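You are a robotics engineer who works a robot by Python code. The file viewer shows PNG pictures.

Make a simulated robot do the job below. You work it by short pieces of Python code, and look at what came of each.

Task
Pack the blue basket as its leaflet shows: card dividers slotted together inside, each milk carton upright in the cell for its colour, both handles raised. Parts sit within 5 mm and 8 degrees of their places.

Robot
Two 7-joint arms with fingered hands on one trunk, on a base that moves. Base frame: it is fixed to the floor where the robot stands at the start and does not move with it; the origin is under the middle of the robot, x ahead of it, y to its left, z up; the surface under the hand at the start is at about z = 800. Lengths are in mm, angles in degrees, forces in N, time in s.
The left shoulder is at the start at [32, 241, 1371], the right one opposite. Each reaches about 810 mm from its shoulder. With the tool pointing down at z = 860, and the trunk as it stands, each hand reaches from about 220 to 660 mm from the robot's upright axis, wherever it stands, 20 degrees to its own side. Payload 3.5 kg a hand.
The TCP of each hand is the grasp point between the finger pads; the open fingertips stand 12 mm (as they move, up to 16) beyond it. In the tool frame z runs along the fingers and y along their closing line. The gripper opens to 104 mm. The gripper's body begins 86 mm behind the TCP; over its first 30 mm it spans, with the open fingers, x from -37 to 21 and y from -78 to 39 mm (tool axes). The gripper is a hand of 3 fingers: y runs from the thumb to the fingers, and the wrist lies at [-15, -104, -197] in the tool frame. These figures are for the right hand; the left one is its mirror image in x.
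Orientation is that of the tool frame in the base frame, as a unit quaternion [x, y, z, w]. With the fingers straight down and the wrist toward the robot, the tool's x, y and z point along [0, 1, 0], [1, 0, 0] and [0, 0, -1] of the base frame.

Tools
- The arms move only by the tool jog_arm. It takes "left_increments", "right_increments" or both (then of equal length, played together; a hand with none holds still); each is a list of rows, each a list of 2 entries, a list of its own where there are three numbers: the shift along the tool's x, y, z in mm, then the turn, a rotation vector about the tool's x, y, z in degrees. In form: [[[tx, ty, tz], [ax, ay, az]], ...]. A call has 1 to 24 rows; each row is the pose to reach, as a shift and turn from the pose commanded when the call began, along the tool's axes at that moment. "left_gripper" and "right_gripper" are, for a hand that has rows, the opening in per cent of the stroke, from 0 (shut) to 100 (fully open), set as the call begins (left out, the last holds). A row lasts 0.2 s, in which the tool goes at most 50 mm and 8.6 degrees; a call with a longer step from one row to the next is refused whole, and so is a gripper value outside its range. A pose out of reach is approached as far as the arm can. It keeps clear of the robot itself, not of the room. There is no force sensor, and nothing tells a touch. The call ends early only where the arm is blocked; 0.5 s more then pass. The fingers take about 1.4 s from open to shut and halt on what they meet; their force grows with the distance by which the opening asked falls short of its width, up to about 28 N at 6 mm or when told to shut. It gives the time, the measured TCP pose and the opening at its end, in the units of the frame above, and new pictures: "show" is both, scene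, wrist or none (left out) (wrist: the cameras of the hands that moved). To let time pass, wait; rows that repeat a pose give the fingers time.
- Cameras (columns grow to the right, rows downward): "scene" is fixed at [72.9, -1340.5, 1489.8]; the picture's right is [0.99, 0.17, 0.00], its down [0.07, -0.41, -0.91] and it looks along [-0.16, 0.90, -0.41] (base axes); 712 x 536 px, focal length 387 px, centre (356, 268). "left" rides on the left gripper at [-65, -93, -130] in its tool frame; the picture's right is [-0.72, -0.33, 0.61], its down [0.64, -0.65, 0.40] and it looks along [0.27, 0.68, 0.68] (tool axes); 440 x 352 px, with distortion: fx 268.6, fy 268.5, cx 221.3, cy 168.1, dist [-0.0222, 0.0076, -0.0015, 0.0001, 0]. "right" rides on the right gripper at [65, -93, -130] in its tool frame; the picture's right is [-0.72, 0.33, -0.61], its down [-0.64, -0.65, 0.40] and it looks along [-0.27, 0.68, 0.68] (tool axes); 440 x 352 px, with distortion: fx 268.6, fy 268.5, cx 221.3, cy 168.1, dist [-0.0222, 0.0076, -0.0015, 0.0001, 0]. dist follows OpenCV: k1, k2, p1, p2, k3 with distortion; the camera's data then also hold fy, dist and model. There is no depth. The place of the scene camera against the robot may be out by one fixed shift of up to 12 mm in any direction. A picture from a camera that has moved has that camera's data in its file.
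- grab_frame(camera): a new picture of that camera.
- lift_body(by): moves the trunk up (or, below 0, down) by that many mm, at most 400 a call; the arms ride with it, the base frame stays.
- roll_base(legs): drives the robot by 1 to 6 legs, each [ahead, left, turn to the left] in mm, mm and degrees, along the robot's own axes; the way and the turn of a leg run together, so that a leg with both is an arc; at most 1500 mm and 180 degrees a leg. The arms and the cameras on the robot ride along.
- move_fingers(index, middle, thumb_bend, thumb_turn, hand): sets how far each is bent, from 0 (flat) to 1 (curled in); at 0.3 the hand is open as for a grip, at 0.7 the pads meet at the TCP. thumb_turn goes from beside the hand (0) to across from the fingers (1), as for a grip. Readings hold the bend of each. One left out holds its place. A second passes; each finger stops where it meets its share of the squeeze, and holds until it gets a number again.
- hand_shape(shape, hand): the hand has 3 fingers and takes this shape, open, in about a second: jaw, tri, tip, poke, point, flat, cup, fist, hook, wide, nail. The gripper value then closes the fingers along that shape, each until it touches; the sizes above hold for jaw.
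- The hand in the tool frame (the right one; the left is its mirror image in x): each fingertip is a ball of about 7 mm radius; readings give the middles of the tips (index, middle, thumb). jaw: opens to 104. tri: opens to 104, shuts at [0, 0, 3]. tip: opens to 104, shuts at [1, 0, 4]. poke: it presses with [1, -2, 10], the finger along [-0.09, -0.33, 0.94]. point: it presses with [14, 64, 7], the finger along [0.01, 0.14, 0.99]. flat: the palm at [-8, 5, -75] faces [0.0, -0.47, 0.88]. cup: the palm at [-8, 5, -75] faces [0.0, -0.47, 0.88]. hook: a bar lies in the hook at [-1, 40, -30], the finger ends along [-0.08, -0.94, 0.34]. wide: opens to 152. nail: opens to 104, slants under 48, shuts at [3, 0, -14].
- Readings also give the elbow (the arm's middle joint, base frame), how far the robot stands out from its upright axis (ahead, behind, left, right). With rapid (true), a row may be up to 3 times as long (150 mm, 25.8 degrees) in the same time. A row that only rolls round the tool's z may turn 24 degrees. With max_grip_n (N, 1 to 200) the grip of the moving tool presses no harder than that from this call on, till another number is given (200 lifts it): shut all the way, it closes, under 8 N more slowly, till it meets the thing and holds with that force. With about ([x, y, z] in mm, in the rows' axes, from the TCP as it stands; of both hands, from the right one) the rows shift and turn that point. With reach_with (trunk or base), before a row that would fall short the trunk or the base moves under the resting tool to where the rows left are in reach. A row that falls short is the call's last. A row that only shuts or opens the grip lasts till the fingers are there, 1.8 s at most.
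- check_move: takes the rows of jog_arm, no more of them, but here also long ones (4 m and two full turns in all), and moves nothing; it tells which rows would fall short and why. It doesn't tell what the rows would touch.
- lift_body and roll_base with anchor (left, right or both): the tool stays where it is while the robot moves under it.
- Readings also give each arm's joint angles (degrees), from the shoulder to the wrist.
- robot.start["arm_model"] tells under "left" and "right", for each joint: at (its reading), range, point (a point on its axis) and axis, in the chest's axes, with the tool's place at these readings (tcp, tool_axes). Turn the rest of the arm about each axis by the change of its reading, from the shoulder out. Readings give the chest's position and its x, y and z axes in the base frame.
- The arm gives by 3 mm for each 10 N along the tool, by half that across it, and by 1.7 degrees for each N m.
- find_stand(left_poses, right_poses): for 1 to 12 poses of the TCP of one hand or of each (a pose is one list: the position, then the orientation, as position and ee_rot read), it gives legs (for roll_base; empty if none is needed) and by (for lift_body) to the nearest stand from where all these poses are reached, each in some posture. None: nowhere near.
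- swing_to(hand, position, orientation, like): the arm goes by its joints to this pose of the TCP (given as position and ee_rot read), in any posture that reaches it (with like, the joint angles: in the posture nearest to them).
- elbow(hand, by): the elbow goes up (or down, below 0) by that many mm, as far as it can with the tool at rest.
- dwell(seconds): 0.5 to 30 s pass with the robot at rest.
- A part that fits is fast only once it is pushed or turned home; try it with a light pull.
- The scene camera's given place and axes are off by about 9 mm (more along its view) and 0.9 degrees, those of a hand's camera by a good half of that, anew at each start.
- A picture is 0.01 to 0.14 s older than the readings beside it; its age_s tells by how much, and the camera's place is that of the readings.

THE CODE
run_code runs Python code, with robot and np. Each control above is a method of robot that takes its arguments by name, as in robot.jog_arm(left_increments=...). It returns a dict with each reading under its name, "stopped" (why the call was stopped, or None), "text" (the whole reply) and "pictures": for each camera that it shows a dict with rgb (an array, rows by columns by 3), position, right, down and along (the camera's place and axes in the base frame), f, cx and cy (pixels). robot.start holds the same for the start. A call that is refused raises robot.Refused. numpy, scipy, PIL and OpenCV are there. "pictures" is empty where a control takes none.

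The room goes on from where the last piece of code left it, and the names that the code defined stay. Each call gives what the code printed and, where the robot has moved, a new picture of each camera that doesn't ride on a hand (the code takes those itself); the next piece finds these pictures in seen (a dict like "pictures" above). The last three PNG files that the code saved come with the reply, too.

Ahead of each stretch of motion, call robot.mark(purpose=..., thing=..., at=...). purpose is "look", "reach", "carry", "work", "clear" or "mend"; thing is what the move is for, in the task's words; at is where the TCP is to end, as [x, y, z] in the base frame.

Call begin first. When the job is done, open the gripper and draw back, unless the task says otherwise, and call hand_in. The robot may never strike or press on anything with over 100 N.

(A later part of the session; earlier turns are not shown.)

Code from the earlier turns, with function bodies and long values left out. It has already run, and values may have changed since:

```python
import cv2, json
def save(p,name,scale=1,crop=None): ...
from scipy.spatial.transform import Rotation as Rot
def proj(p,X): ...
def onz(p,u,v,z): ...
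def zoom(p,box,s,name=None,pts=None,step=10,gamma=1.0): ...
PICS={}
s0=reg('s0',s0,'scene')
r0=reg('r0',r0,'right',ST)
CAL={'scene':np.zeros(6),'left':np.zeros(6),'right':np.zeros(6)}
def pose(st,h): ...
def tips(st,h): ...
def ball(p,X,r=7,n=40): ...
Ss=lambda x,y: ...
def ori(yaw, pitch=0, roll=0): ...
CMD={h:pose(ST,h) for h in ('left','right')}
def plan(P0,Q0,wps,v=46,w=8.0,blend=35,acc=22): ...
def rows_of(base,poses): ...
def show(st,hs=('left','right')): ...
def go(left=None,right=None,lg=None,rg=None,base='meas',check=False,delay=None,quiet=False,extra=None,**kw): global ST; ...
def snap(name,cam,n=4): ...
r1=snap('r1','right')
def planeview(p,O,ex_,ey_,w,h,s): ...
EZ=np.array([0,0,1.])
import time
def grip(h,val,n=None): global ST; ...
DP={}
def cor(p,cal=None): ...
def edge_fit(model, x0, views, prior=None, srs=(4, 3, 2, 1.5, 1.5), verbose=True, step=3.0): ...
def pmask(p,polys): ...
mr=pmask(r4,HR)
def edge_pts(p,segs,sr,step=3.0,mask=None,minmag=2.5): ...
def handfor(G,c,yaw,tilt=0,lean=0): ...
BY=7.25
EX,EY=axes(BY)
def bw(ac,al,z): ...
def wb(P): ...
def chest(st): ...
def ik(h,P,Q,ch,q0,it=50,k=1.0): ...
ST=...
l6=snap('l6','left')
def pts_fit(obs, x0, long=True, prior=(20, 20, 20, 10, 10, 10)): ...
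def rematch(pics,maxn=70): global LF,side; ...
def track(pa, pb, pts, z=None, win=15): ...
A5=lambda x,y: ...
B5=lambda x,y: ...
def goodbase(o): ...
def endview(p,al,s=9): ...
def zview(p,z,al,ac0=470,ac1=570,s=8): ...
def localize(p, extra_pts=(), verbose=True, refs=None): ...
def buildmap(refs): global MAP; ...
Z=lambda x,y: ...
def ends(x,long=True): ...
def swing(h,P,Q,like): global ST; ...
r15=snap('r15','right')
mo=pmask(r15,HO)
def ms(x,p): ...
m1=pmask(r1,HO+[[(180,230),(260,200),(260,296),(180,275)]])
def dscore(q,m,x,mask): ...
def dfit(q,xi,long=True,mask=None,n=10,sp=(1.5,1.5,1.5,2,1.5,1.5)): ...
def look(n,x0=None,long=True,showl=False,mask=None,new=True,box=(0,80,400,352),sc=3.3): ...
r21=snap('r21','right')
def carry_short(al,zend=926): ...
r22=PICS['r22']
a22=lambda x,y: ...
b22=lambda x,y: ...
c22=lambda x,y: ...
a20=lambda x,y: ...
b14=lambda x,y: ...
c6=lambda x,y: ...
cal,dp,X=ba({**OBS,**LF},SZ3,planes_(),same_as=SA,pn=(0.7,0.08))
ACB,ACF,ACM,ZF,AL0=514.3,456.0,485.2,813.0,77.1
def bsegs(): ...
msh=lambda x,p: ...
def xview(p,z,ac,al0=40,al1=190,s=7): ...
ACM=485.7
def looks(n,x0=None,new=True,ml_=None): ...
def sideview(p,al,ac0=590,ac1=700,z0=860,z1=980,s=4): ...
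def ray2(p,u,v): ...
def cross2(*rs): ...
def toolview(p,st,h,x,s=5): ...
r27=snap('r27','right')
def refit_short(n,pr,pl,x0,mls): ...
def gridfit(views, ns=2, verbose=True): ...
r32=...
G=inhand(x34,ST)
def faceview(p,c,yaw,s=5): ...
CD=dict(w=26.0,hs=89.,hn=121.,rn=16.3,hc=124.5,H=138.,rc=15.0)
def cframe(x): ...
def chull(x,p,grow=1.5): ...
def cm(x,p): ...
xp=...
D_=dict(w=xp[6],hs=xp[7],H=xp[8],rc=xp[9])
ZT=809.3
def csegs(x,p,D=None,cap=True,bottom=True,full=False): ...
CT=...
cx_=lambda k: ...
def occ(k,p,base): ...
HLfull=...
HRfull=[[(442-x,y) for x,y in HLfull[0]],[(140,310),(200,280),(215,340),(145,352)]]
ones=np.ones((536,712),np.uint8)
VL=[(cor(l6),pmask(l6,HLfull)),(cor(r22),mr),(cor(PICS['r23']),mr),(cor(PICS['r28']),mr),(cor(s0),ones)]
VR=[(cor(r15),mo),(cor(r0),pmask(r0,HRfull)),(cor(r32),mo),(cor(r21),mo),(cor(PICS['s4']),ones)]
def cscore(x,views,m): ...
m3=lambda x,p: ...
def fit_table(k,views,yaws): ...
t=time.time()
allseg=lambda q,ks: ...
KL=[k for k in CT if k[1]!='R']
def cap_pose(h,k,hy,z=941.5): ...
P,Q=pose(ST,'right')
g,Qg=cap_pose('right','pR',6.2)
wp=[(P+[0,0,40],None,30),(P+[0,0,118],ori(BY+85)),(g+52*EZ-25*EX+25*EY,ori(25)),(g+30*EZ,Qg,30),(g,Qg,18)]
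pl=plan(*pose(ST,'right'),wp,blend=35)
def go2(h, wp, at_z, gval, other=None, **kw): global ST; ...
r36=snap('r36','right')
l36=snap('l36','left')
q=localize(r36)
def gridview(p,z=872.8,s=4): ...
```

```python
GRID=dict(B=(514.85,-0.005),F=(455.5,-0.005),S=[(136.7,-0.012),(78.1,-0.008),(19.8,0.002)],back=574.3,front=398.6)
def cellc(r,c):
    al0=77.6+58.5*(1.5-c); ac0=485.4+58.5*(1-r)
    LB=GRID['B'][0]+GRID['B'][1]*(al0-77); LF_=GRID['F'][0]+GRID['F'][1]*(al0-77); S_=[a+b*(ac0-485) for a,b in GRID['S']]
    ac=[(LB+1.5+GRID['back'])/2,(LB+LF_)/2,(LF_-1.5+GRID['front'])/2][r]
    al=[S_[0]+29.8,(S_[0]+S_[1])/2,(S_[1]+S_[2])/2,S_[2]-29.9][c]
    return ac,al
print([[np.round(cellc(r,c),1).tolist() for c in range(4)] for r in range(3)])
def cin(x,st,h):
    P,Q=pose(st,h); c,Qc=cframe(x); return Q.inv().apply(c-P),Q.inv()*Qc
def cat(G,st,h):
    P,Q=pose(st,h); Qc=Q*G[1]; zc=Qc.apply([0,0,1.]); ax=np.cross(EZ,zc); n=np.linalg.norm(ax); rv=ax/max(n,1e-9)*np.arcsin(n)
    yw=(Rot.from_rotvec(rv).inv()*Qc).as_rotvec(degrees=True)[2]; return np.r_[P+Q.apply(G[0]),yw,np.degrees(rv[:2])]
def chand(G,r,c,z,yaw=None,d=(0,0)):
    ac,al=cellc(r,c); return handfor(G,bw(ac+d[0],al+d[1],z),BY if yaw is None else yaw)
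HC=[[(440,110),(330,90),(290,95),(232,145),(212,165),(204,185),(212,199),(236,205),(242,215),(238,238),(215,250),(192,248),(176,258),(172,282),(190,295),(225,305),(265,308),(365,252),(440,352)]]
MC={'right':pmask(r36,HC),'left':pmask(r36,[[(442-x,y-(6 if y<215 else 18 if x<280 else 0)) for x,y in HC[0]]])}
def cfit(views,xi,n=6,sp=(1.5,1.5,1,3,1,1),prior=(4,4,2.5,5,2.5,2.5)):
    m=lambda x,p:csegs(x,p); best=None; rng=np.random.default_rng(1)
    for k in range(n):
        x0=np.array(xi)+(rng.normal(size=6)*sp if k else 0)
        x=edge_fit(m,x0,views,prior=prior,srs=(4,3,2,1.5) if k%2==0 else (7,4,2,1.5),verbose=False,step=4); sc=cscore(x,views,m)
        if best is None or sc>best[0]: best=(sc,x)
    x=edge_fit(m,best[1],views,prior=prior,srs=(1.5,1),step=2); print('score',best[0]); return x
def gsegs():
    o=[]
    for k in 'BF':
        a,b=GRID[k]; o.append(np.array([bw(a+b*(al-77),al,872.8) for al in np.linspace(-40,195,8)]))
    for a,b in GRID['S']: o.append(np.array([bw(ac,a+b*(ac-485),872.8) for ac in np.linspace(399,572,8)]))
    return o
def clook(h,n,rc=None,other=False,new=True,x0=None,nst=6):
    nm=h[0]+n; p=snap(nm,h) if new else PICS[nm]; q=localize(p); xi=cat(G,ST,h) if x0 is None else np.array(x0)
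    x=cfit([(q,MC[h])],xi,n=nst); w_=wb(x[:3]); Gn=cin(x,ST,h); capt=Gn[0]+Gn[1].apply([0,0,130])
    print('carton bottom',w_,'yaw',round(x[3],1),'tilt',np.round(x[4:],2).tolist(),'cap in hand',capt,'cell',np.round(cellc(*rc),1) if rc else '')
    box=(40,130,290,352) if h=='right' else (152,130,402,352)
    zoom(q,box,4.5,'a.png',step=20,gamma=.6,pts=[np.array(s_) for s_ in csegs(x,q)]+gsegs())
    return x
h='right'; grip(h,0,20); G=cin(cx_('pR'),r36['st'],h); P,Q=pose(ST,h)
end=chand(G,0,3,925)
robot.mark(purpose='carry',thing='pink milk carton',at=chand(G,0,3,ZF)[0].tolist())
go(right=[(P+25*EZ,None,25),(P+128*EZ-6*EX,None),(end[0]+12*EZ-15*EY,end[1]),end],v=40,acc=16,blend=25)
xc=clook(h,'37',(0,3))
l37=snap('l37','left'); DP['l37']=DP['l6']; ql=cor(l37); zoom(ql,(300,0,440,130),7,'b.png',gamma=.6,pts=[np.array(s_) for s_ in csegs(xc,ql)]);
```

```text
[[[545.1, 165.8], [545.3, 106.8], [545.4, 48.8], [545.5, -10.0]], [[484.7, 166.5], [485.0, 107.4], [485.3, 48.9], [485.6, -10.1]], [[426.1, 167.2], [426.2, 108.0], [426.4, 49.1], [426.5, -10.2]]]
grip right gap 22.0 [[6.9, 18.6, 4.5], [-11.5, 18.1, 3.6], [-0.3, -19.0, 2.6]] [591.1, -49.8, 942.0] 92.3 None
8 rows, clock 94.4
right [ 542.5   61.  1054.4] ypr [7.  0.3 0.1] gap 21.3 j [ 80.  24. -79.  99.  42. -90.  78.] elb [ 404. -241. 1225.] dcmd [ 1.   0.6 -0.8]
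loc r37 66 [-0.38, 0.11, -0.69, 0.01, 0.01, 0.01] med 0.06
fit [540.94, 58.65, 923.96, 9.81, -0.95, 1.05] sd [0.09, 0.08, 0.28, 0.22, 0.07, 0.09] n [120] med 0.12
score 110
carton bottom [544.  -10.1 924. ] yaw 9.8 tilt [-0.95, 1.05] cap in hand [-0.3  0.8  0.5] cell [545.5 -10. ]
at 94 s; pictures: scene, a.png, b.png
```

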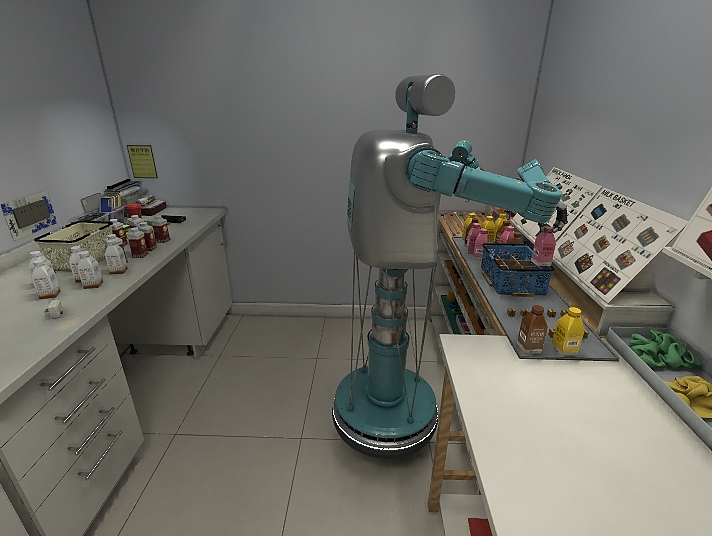

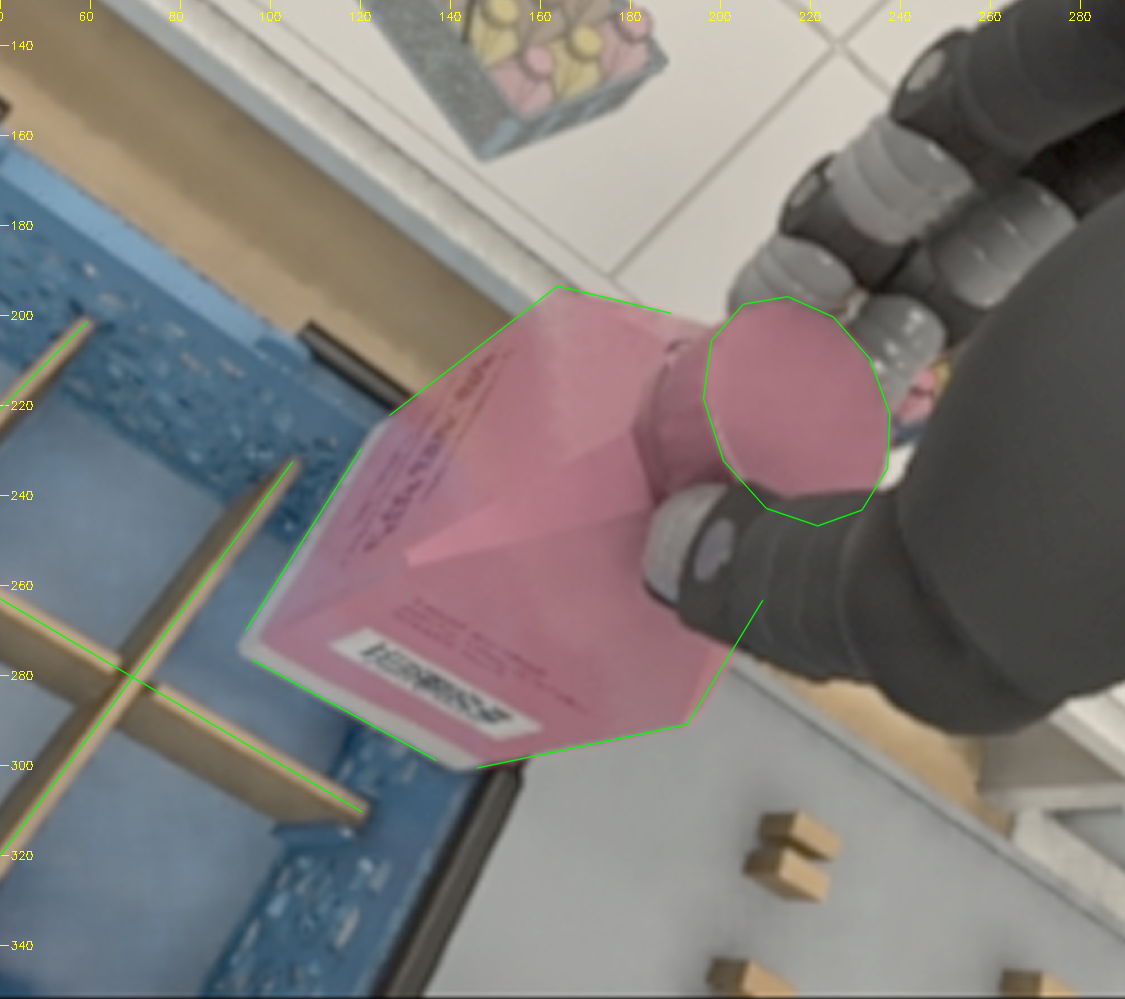

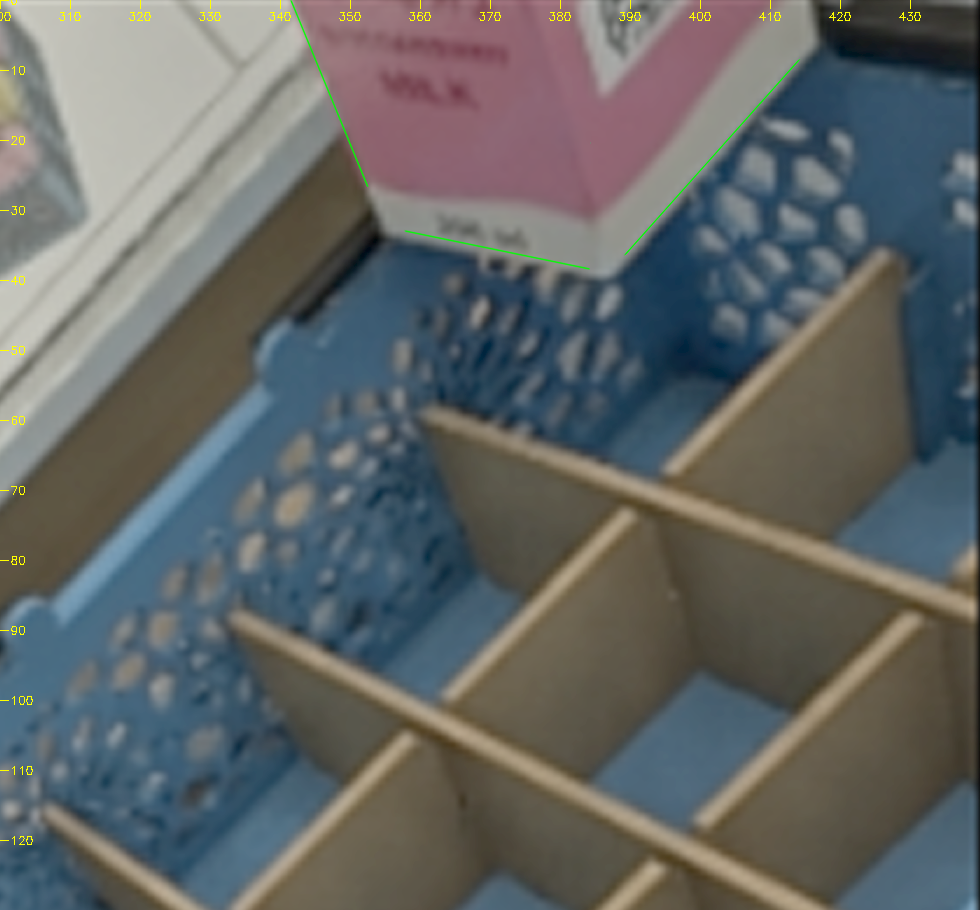

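```python
def enter(h,r,c,x,n,d=(0,0),z=858):
    global G
    G=cin(x,ST,h); z0=x[2]
    go(**{h:[chand(G,r,c,z0-9,d=d)+(10,),chand(G,r,c,882,d=d)+(18,),chand(G,r,c,z,d=d)+(10,)]},w=3,blend=2)
    return clook(h,n,(r,c),nst=2)
xc=enter('right',0,3,xc,'38',d=(0,-.6))
```

```text
9 rows, clock 96.6
right [541.3  56.9 991.4] ypr [ 4.8 -0.7  0.9] gap 21.4 j [ 73.  25. -83.  97.  34. -85.  84.] elb [ 391. -246. 1195.] dcmd [ 0.6 -0.8  2.1]
loc r38 55 [-0.75, -0.7, -0.43, -0.02, -0.02, 0.03] med 0.07
fit [542.09, 57.2, 859.89, 7.2, 0.13, -0.17] sd [0.09, 0.09, 0.26, 0.21, 0.07, 0.08] n [119] med 0.12
score 116
carton bottom [545.  -11.7 859.9] yaw 7.2 tilt [0.13, -0.17] cap in hand [-0.1  0.4  1.5] cell [545.5 -10. ]
at 97 s; pictures: scene, a.png
```

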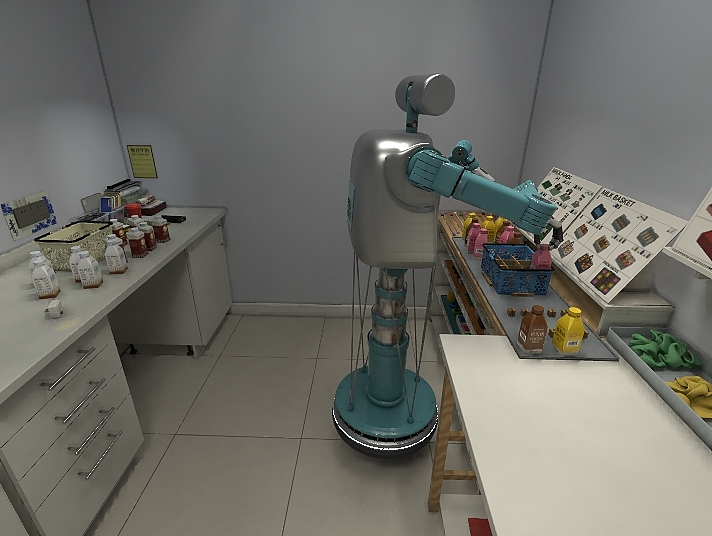

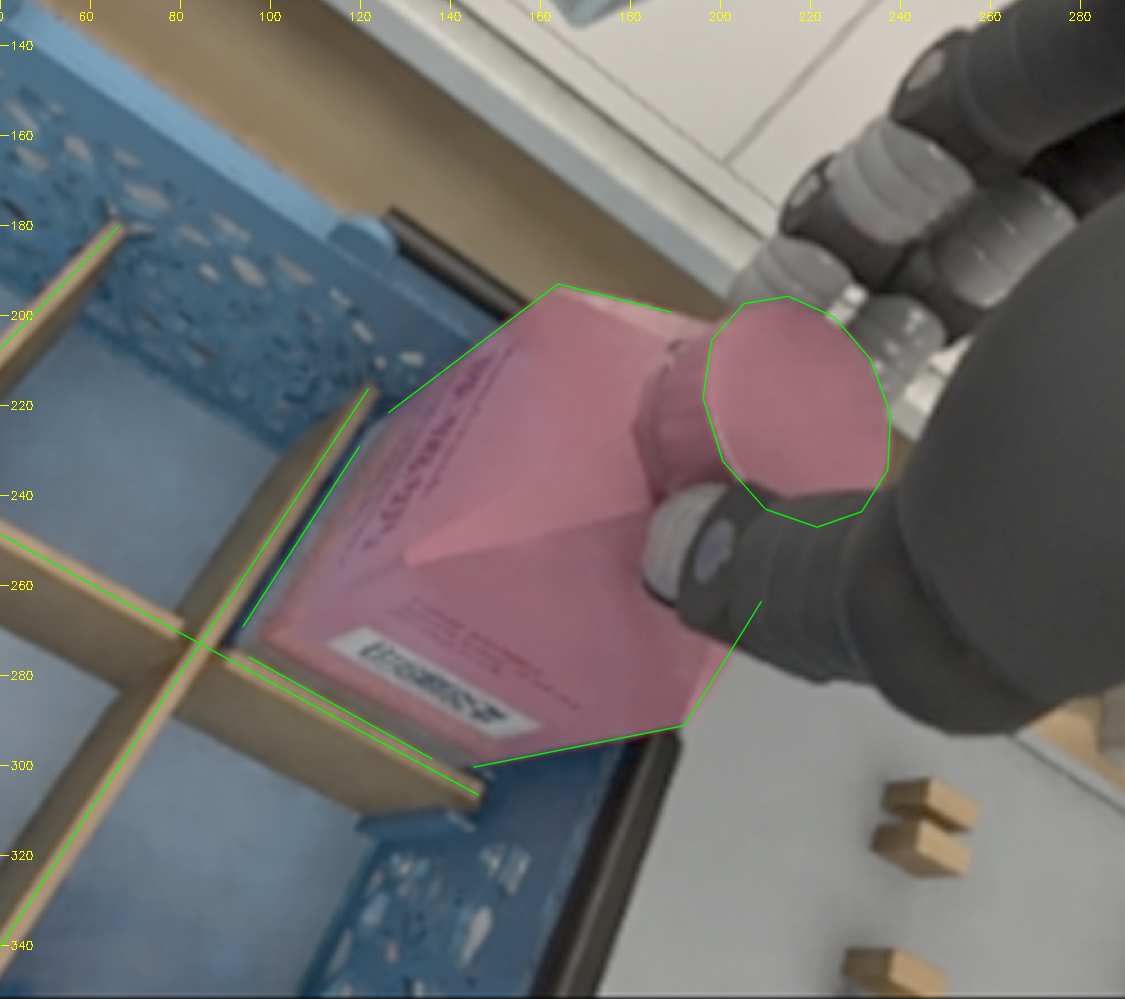

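```python
def seat(h,r,c,x,n,d=None,op=42):
    global G
    G=cin(x,ST,h); w_=wb(x[:3]); cc=np.array(cellc(r,c)); d=(w_[:2]-cc)*0.5 if d is None else d
    go(**{h:[chand(G,r,c,ZF-0.7,d=d)]},v=16,acc=10,w=2)
    robot.mark(purpose='clear',thing='milk carton',at=(pose(ST,h)[0]+[0,0,45]).tolist())
    grip(h,op)
    x=clook(h,n,(r,c),nst=2); PL[(r,c)]=x; return x
PL={}
xc=seat('right',0,3,xc,'39')
def lpath(k,hy,r,c):
    g,Qg=cap_pose('left',k,hy); Gq=(Qg.inv().apply(cx_(k)[:3]-g),Qg.inv()*Rot.from_euler('z',hy,degrees=True))
    return g,Qg,Gq
g,Qg,Gq=lpath('b1',-35.3,0,2); e=chand(Gq,0,2,925)
go(left=[(g+45*EZ,Qg),(g,Qg),(g+130*EZ,Qg),e,chand(Gq,0,2,ZF)],check=True)
ch=chest(ST)
for k,hy in (('b1',-35.3),('y1',14.2),('y2',11.1),('y3',-27.2),('y3',62.8),('p1',-15.2),('p2',-.8),('p3',22.9),('b2',-33),('b3',42.1),('b3',-47.9)):
    g,Qg=cap_pose('left',k,hy); o=[]
    for dz in (0,152):
        q_,e_,mg,j,el=ik('left',g+dz*EZ,Qg,ch,ST['left_joint angles']); o.append(f"{'X%d'%e_ if e_>3 else '%d(j%d)'%(mg,j)} elb {np.round(el)}")
    print(k,hy,*o)
```

```text
4 rows, clock 97.8
right [541.2  60.2 944.1] ypr [ 4.8 -0.7  0.9] gap 21.4 j [ 69.  23. -85.  92.  29. -80.  85.] elb [ 383. -242. 1170.] dcmd [-0.2  1.4  2.4]
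grip right gap 42.7 [[6.8, 29.0, 3.4], [-11.3, 29.0, 4.5], [0.0, -29.9, 3.4]] [540.8, 59.7, 943.8] 99.2 None
loc r39 33 [-0.34, -0.27, -0.25, -0.01, 0.04, -0.07] med 0.08
fit [542.88, 59.84, 813.67, 7.67, 0.18, 0.3] sd [0.2, 0.23, 0.33, 0.52, 0.12, 0.11] n [87] med 0.23
score 61
carton bottom [546.1  -9.1 813.7] yaw 7.7 tilt [0.18, 0.3] cap in hand [-0.5  2.7  0.2] cell [545.5 -10. ]
17 rows: left hand would fall short: row 15, 16, 17 (row 15: the arm would meet the other arm; short by 45.0 mm and 0.0 degrees; the last pose is in reach with the trunk moved by -100.0 mm; with reach_with the robot looks for a place from which the rows are in reach)
left fingertips at the last pose, as now bent (base frame): [[593.0, 116.0, 943.0], [591.0, 133.0, 942.0], [476.0, 107.0, 944.0]]
b1 -35.3 44(j6) elb [ 159.  399. 1101.] 29(j6) elb [ 187.  427. 1166.]
y1 14.2 46(j6) elb [  66.  451. 1087.] 28(j6) elb [  88.  490. 1151.]
y2 11.1 34(j4) elb [ 167.  442. 1157.] 37(j6) elb [ 168.  465. 1203.]
y3 -27.2 37(j6) elb [  31.  490. 1122.] 25(j6) elb [  32.  524. 1188.]
y3 62.8 28(j6) elb [  32.  430. 1057.] 8(j6) elb [  53.  498. 1142.]
p1 -15.2 29(j4) elb [  13.  439. 1061.] 21(j4) elb [  63.  497. 1146.]
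p2 -0.8 29(j4) elb [ -22.  447. 1066.] 21(j4) elb [  16.  510. 1151.]
p3 22.9 38(j6) elb [ 126.  390. 1069.] 19(j6) elb [ 164.  436. 1146.]
b2 -33 39(j6) elb [  12.  481. 1105.] 27(j6) elb [  25.  520. 1174.]
b3 42.1 37(j6) elb [ 138.  395. 1081.] 18(j6) elb [ 168.  436. 1151.]
b3 -47.9 9(j4) elb [ 216.  416. 1211.] 22(j6) elb [ 191.  453. 1230.]
at 99 s; pictures: scene, a.png
```

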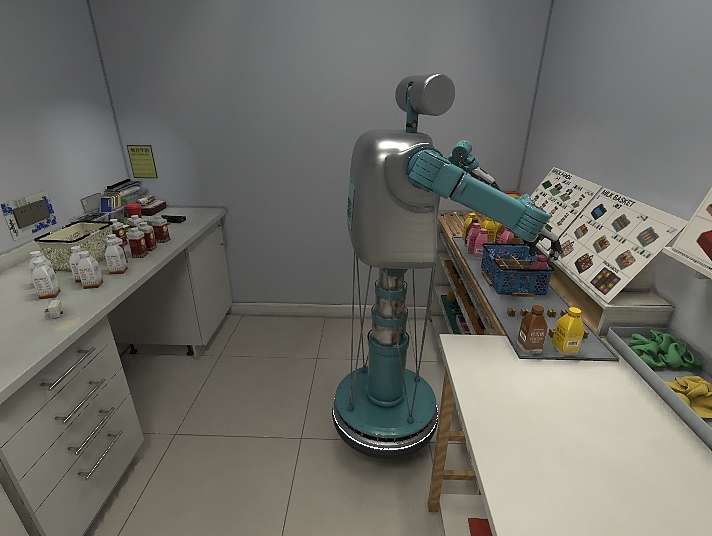

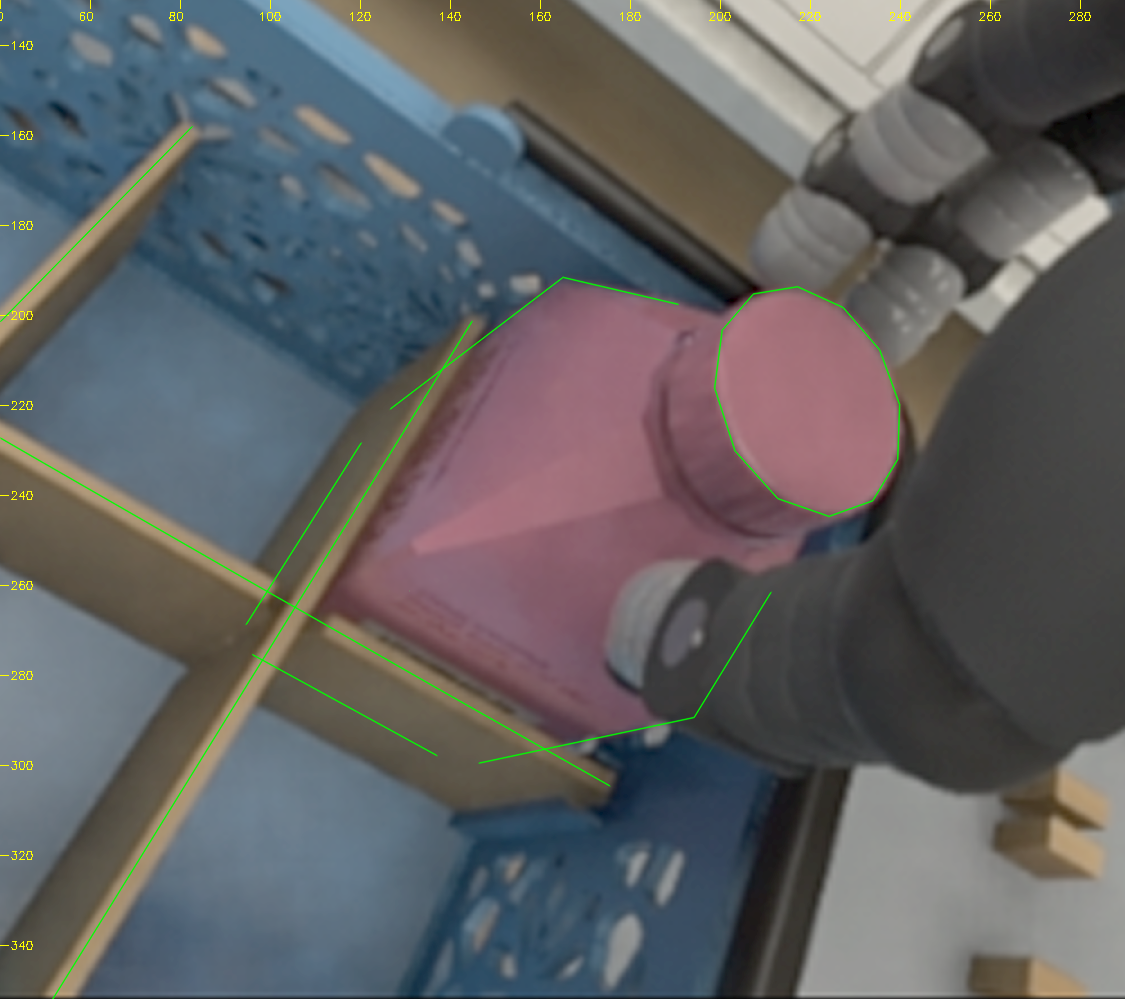

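```python
HY={'b1':-35.3,'y1':14.2,'y2':11.1,'y3':-27.2,'p1':-15.2,'p2':-.8,'p3':22.9,'b2':-33,'b3':42.1,'yR':17.3,'bR':11.9}
def reach_wps(h,k):
    P,Q=pose(ST,h); g,Qg=cap_pose(h,k,HY[k]); u=(P-g)*[1,1,0]; u/=np.linalg.norm(u); wp=[]
    if P[2]<980: wp+=[(P+[0,0,20],None,25),(np.r_[P[:2],996],None)]
    wp+=[(np.r_[g[:2],998]+8*u,Qg),(g+18*EZ,Qg,28),(g,Qg,16)]
    return wp,g
def at_cap(h,k,n):
    global G
    p=snap(h[0]+n,h); q=localize(p); x0=cx_(k); x0[3]=HY[k]
    mk=MC[h]&occ(k,q,MC[h]) if False else MC[h]
    m4=lambda x,p:csegs([x[0],x[1],x[2],x[3],0,0],p); best=None
    for dyaw in (0,-6,6):
        x=edge_fit(m4,x0[:4]+[0,0,0,dyaw],[(q,mk)],prior=[4,4,1,6],srs=(6,4,2,1.5,1),verbose=False); sc=cscore(x,[(q,mk)],m4)
        if best is None or sc>best[0]: best=(sc,x)
    x=np.r_[best[1],0,0]; G=cin(x,ST,h); print(k,'score',best[0],x,'was',x0[:4],'cap in hand',G[0]+G[1].apply([0,0,130]))
    box=(40,130,290,352) if h=='right' else (152,130,402,352)
    zoom(q,box,4,'a.png' if h=='left' else 'b.png',step=20,gamma=.6,pts=[np.array(s_) for s_ in csegs(x,q)]+[ball(q,t) for t in tips(ST,h)]); return x
wl,gl=reach_wps('left','b1'); wr,gr=reach_wps('right','yR')
r=go(left=wl,right=wr,check=True)
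robot.mark(purpose='reach',thing='brown milk carton',at=gl.tolist())
go(left=wl,right=wr,lg=48,blend=30)
xyR=at_cap('right','yR','40'); GyR=G; xb=at_cap('left','b1','40')
zoom(PICS['l40'],(0,0,440,352),2.5,'c.png',step=20,gamma=.7);
```

```text
13 rows: every row is in reach
left fingertips at the last pose, as now bent (base frame): [[556.0, 287.0, 939.0], [566.0, 300.0, 938.0], [463.0, 359.0, 940.0]]
right fingertips at the last pose, as now bent (base frame): [[557.0, -306.0, 936.0], [562.0, -323.0, 936.0], [502.0, -329.0, 937.0]]
13 rows, clock 102.4
left [511.7 325.7 943.9] ypr [-35.1   0.    0.3] gap 49.5 j [ 46.  21. -26.  72.  53. -73. -34.] elb [ 159.  391. 1095.] dcmd [-0.7  4.1  2.5]
right [ 531.6 -321.1  939. ] ypr [17.7  0.  -0. ] gap 42.8 j [ 58.  86. -83. 107.  54. -30.  38.] elb [ 226. -498. 1266.] dcmd [ 0.6 -0.3 -1.4]
localize: too few 0
yR score 89 [ 532.7 -323.2  808.1   18.4    0.     0. ] was [ 531.  -322.2  809.3   17.3] cap in hand [-2.4  0.4  0.9]
loc l40 26 [-1.39, 1.08, -1.18, 0.0, 0.03, 0.03] med 0.08
b1 score 15 [513.9 325.6 809.1 -37.2   0.    0. ] was [514.1 326.7 809.3 -35.3] cap in hand [1.1 1.8 4.8]
at 102 s; pictures: scene, b.png, a.png, c.png
```

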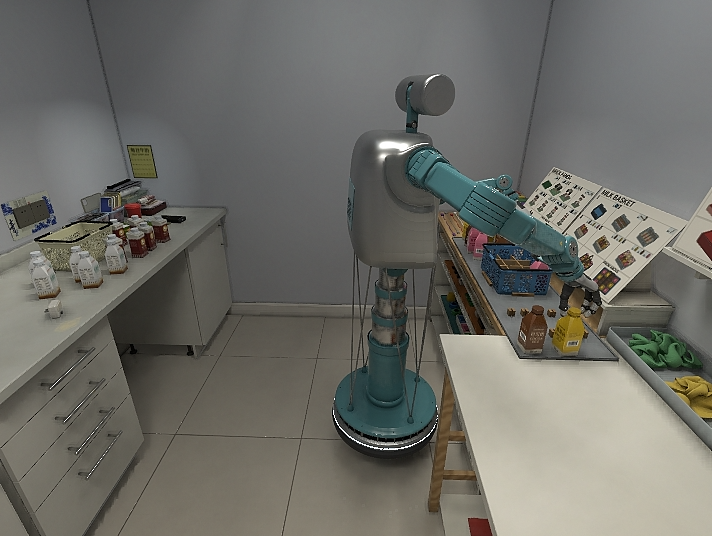

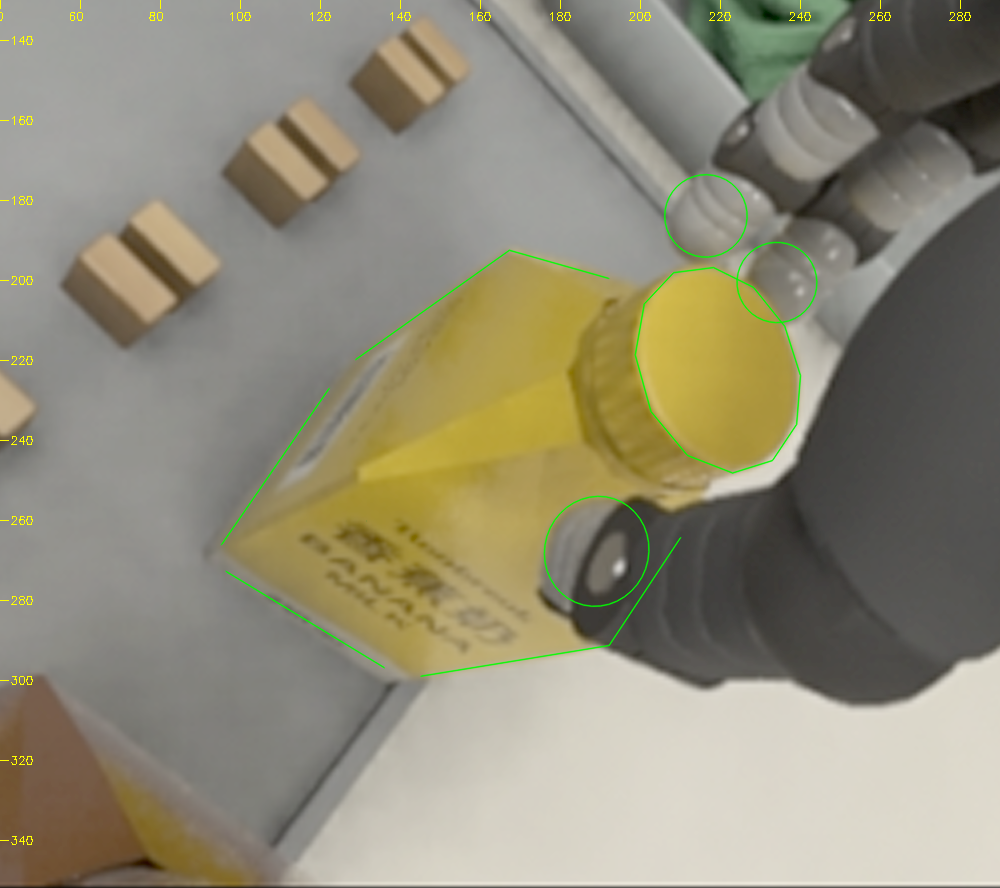

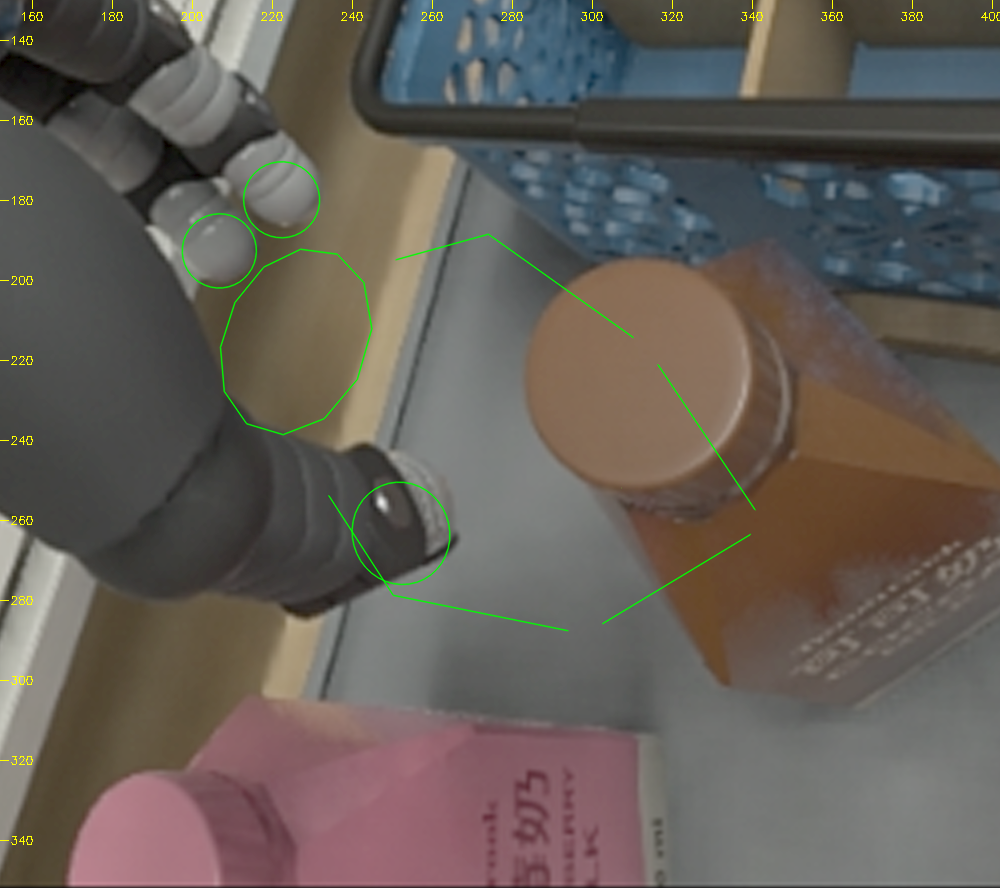

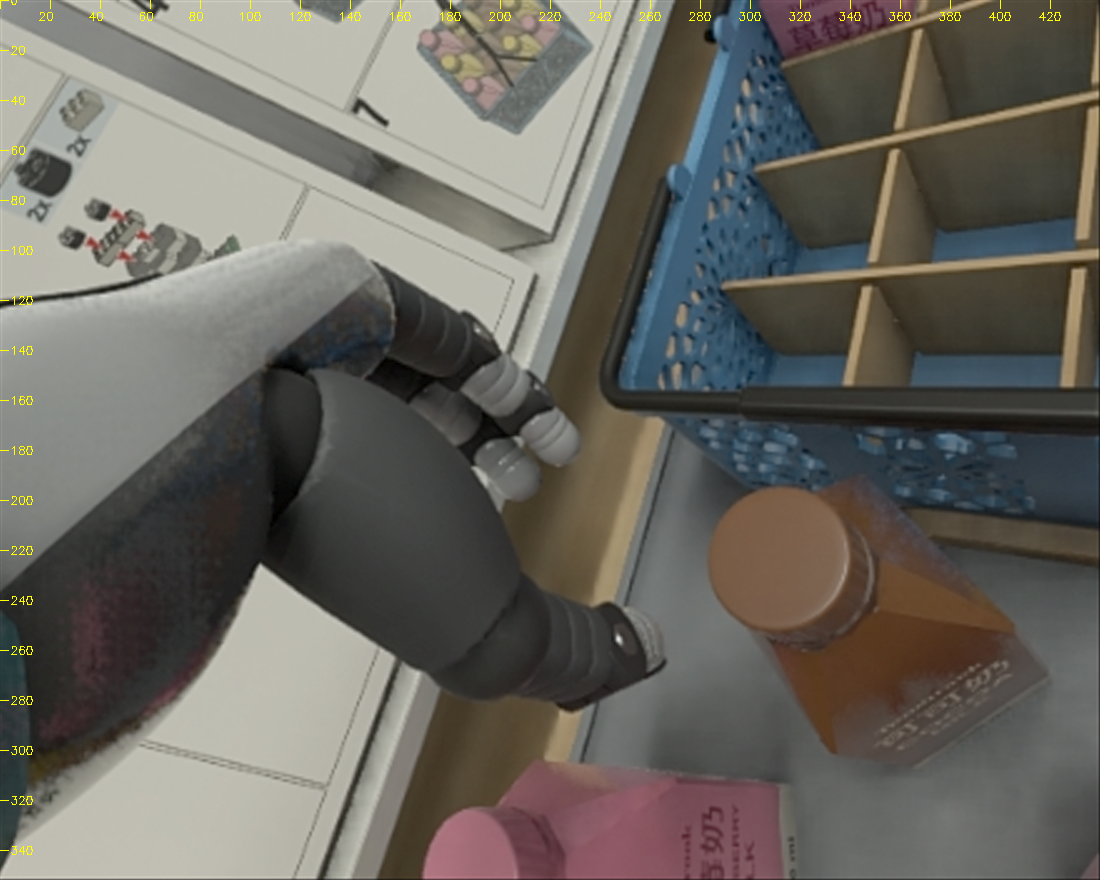

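```python
l40=PICS['l40']; s40=snap('s40','scene'); q=cor(l40)
print(onz(q,311.5,223,945.7))
save(np.hstack([zoom(cor(l37),(180,130,330,290),4.5,gamma=.7,pts=allseg(cor(l37),['b1','p3'])),zoom(cor(s40),(450,180,560,297),6.16,gamma=.7,pts=allseg(cor(s40),['b1']))[:720]]),'a.png')
zoom(q,(0,0,440,352),3,'b.png',step=20,gamma=.7,pts=allseg(q,['b1','p3','p1'])+gsegs());
```

```text
[456.9 312.9 945.7]
at 102 s; pictures: a.png, b.png
```

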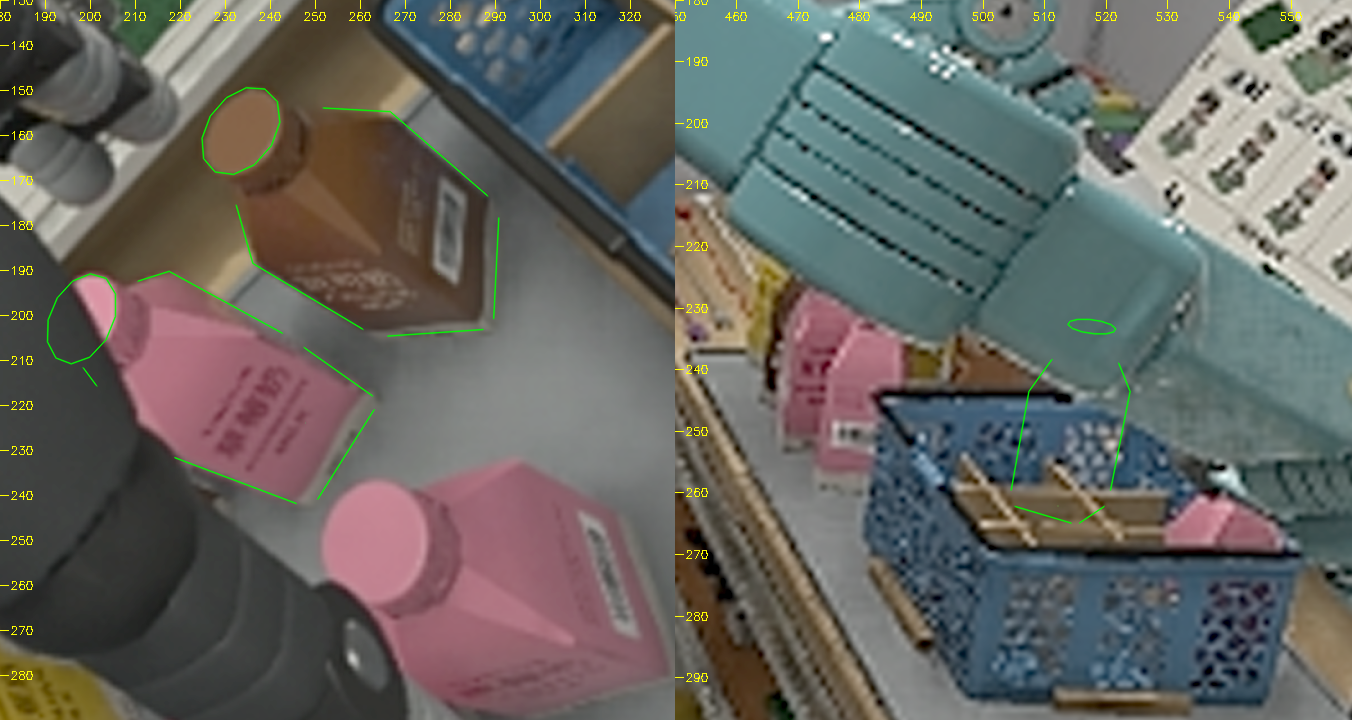

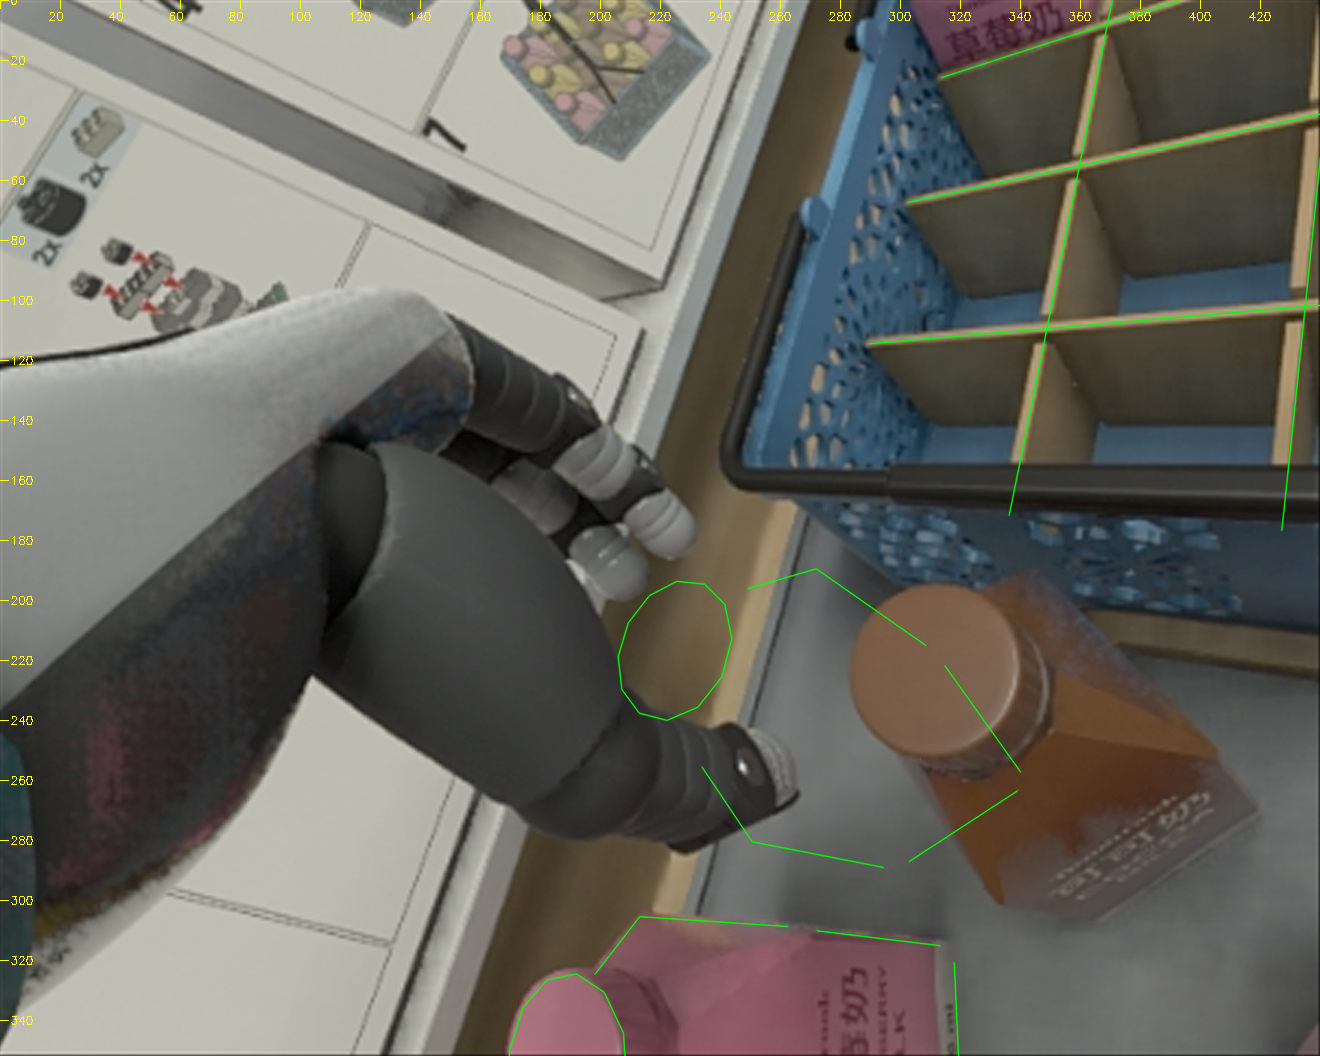

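```python
import inspect
p=snap('l41','left'); q=cor(p)
s=snap('s41','scene')
CT['b1']=[456.9,312.9,-40.]
zoom(q,(0,0,440,352),2.6,'a.png',step=40,gamma=.6,pts=allseg(q,['b1','p3','p1','b3'])+gsegs())
zoom(q,(0,0,440,352),2.6,'b.png',step=40,gamma=.6)
sq=cor(s) if 'scene' in CAL else s
zoom(sq,(330,120,560,290),5,'c.png',step=20,gamma=.8)
print(proj(sq,np.array([[456.9,312.9,945.],[514,327,945]])))
```

```text
[[504.3 233.4]
 [517.5 233.1]]
at 102 s; pictures: a.png, b.png, c.png
```

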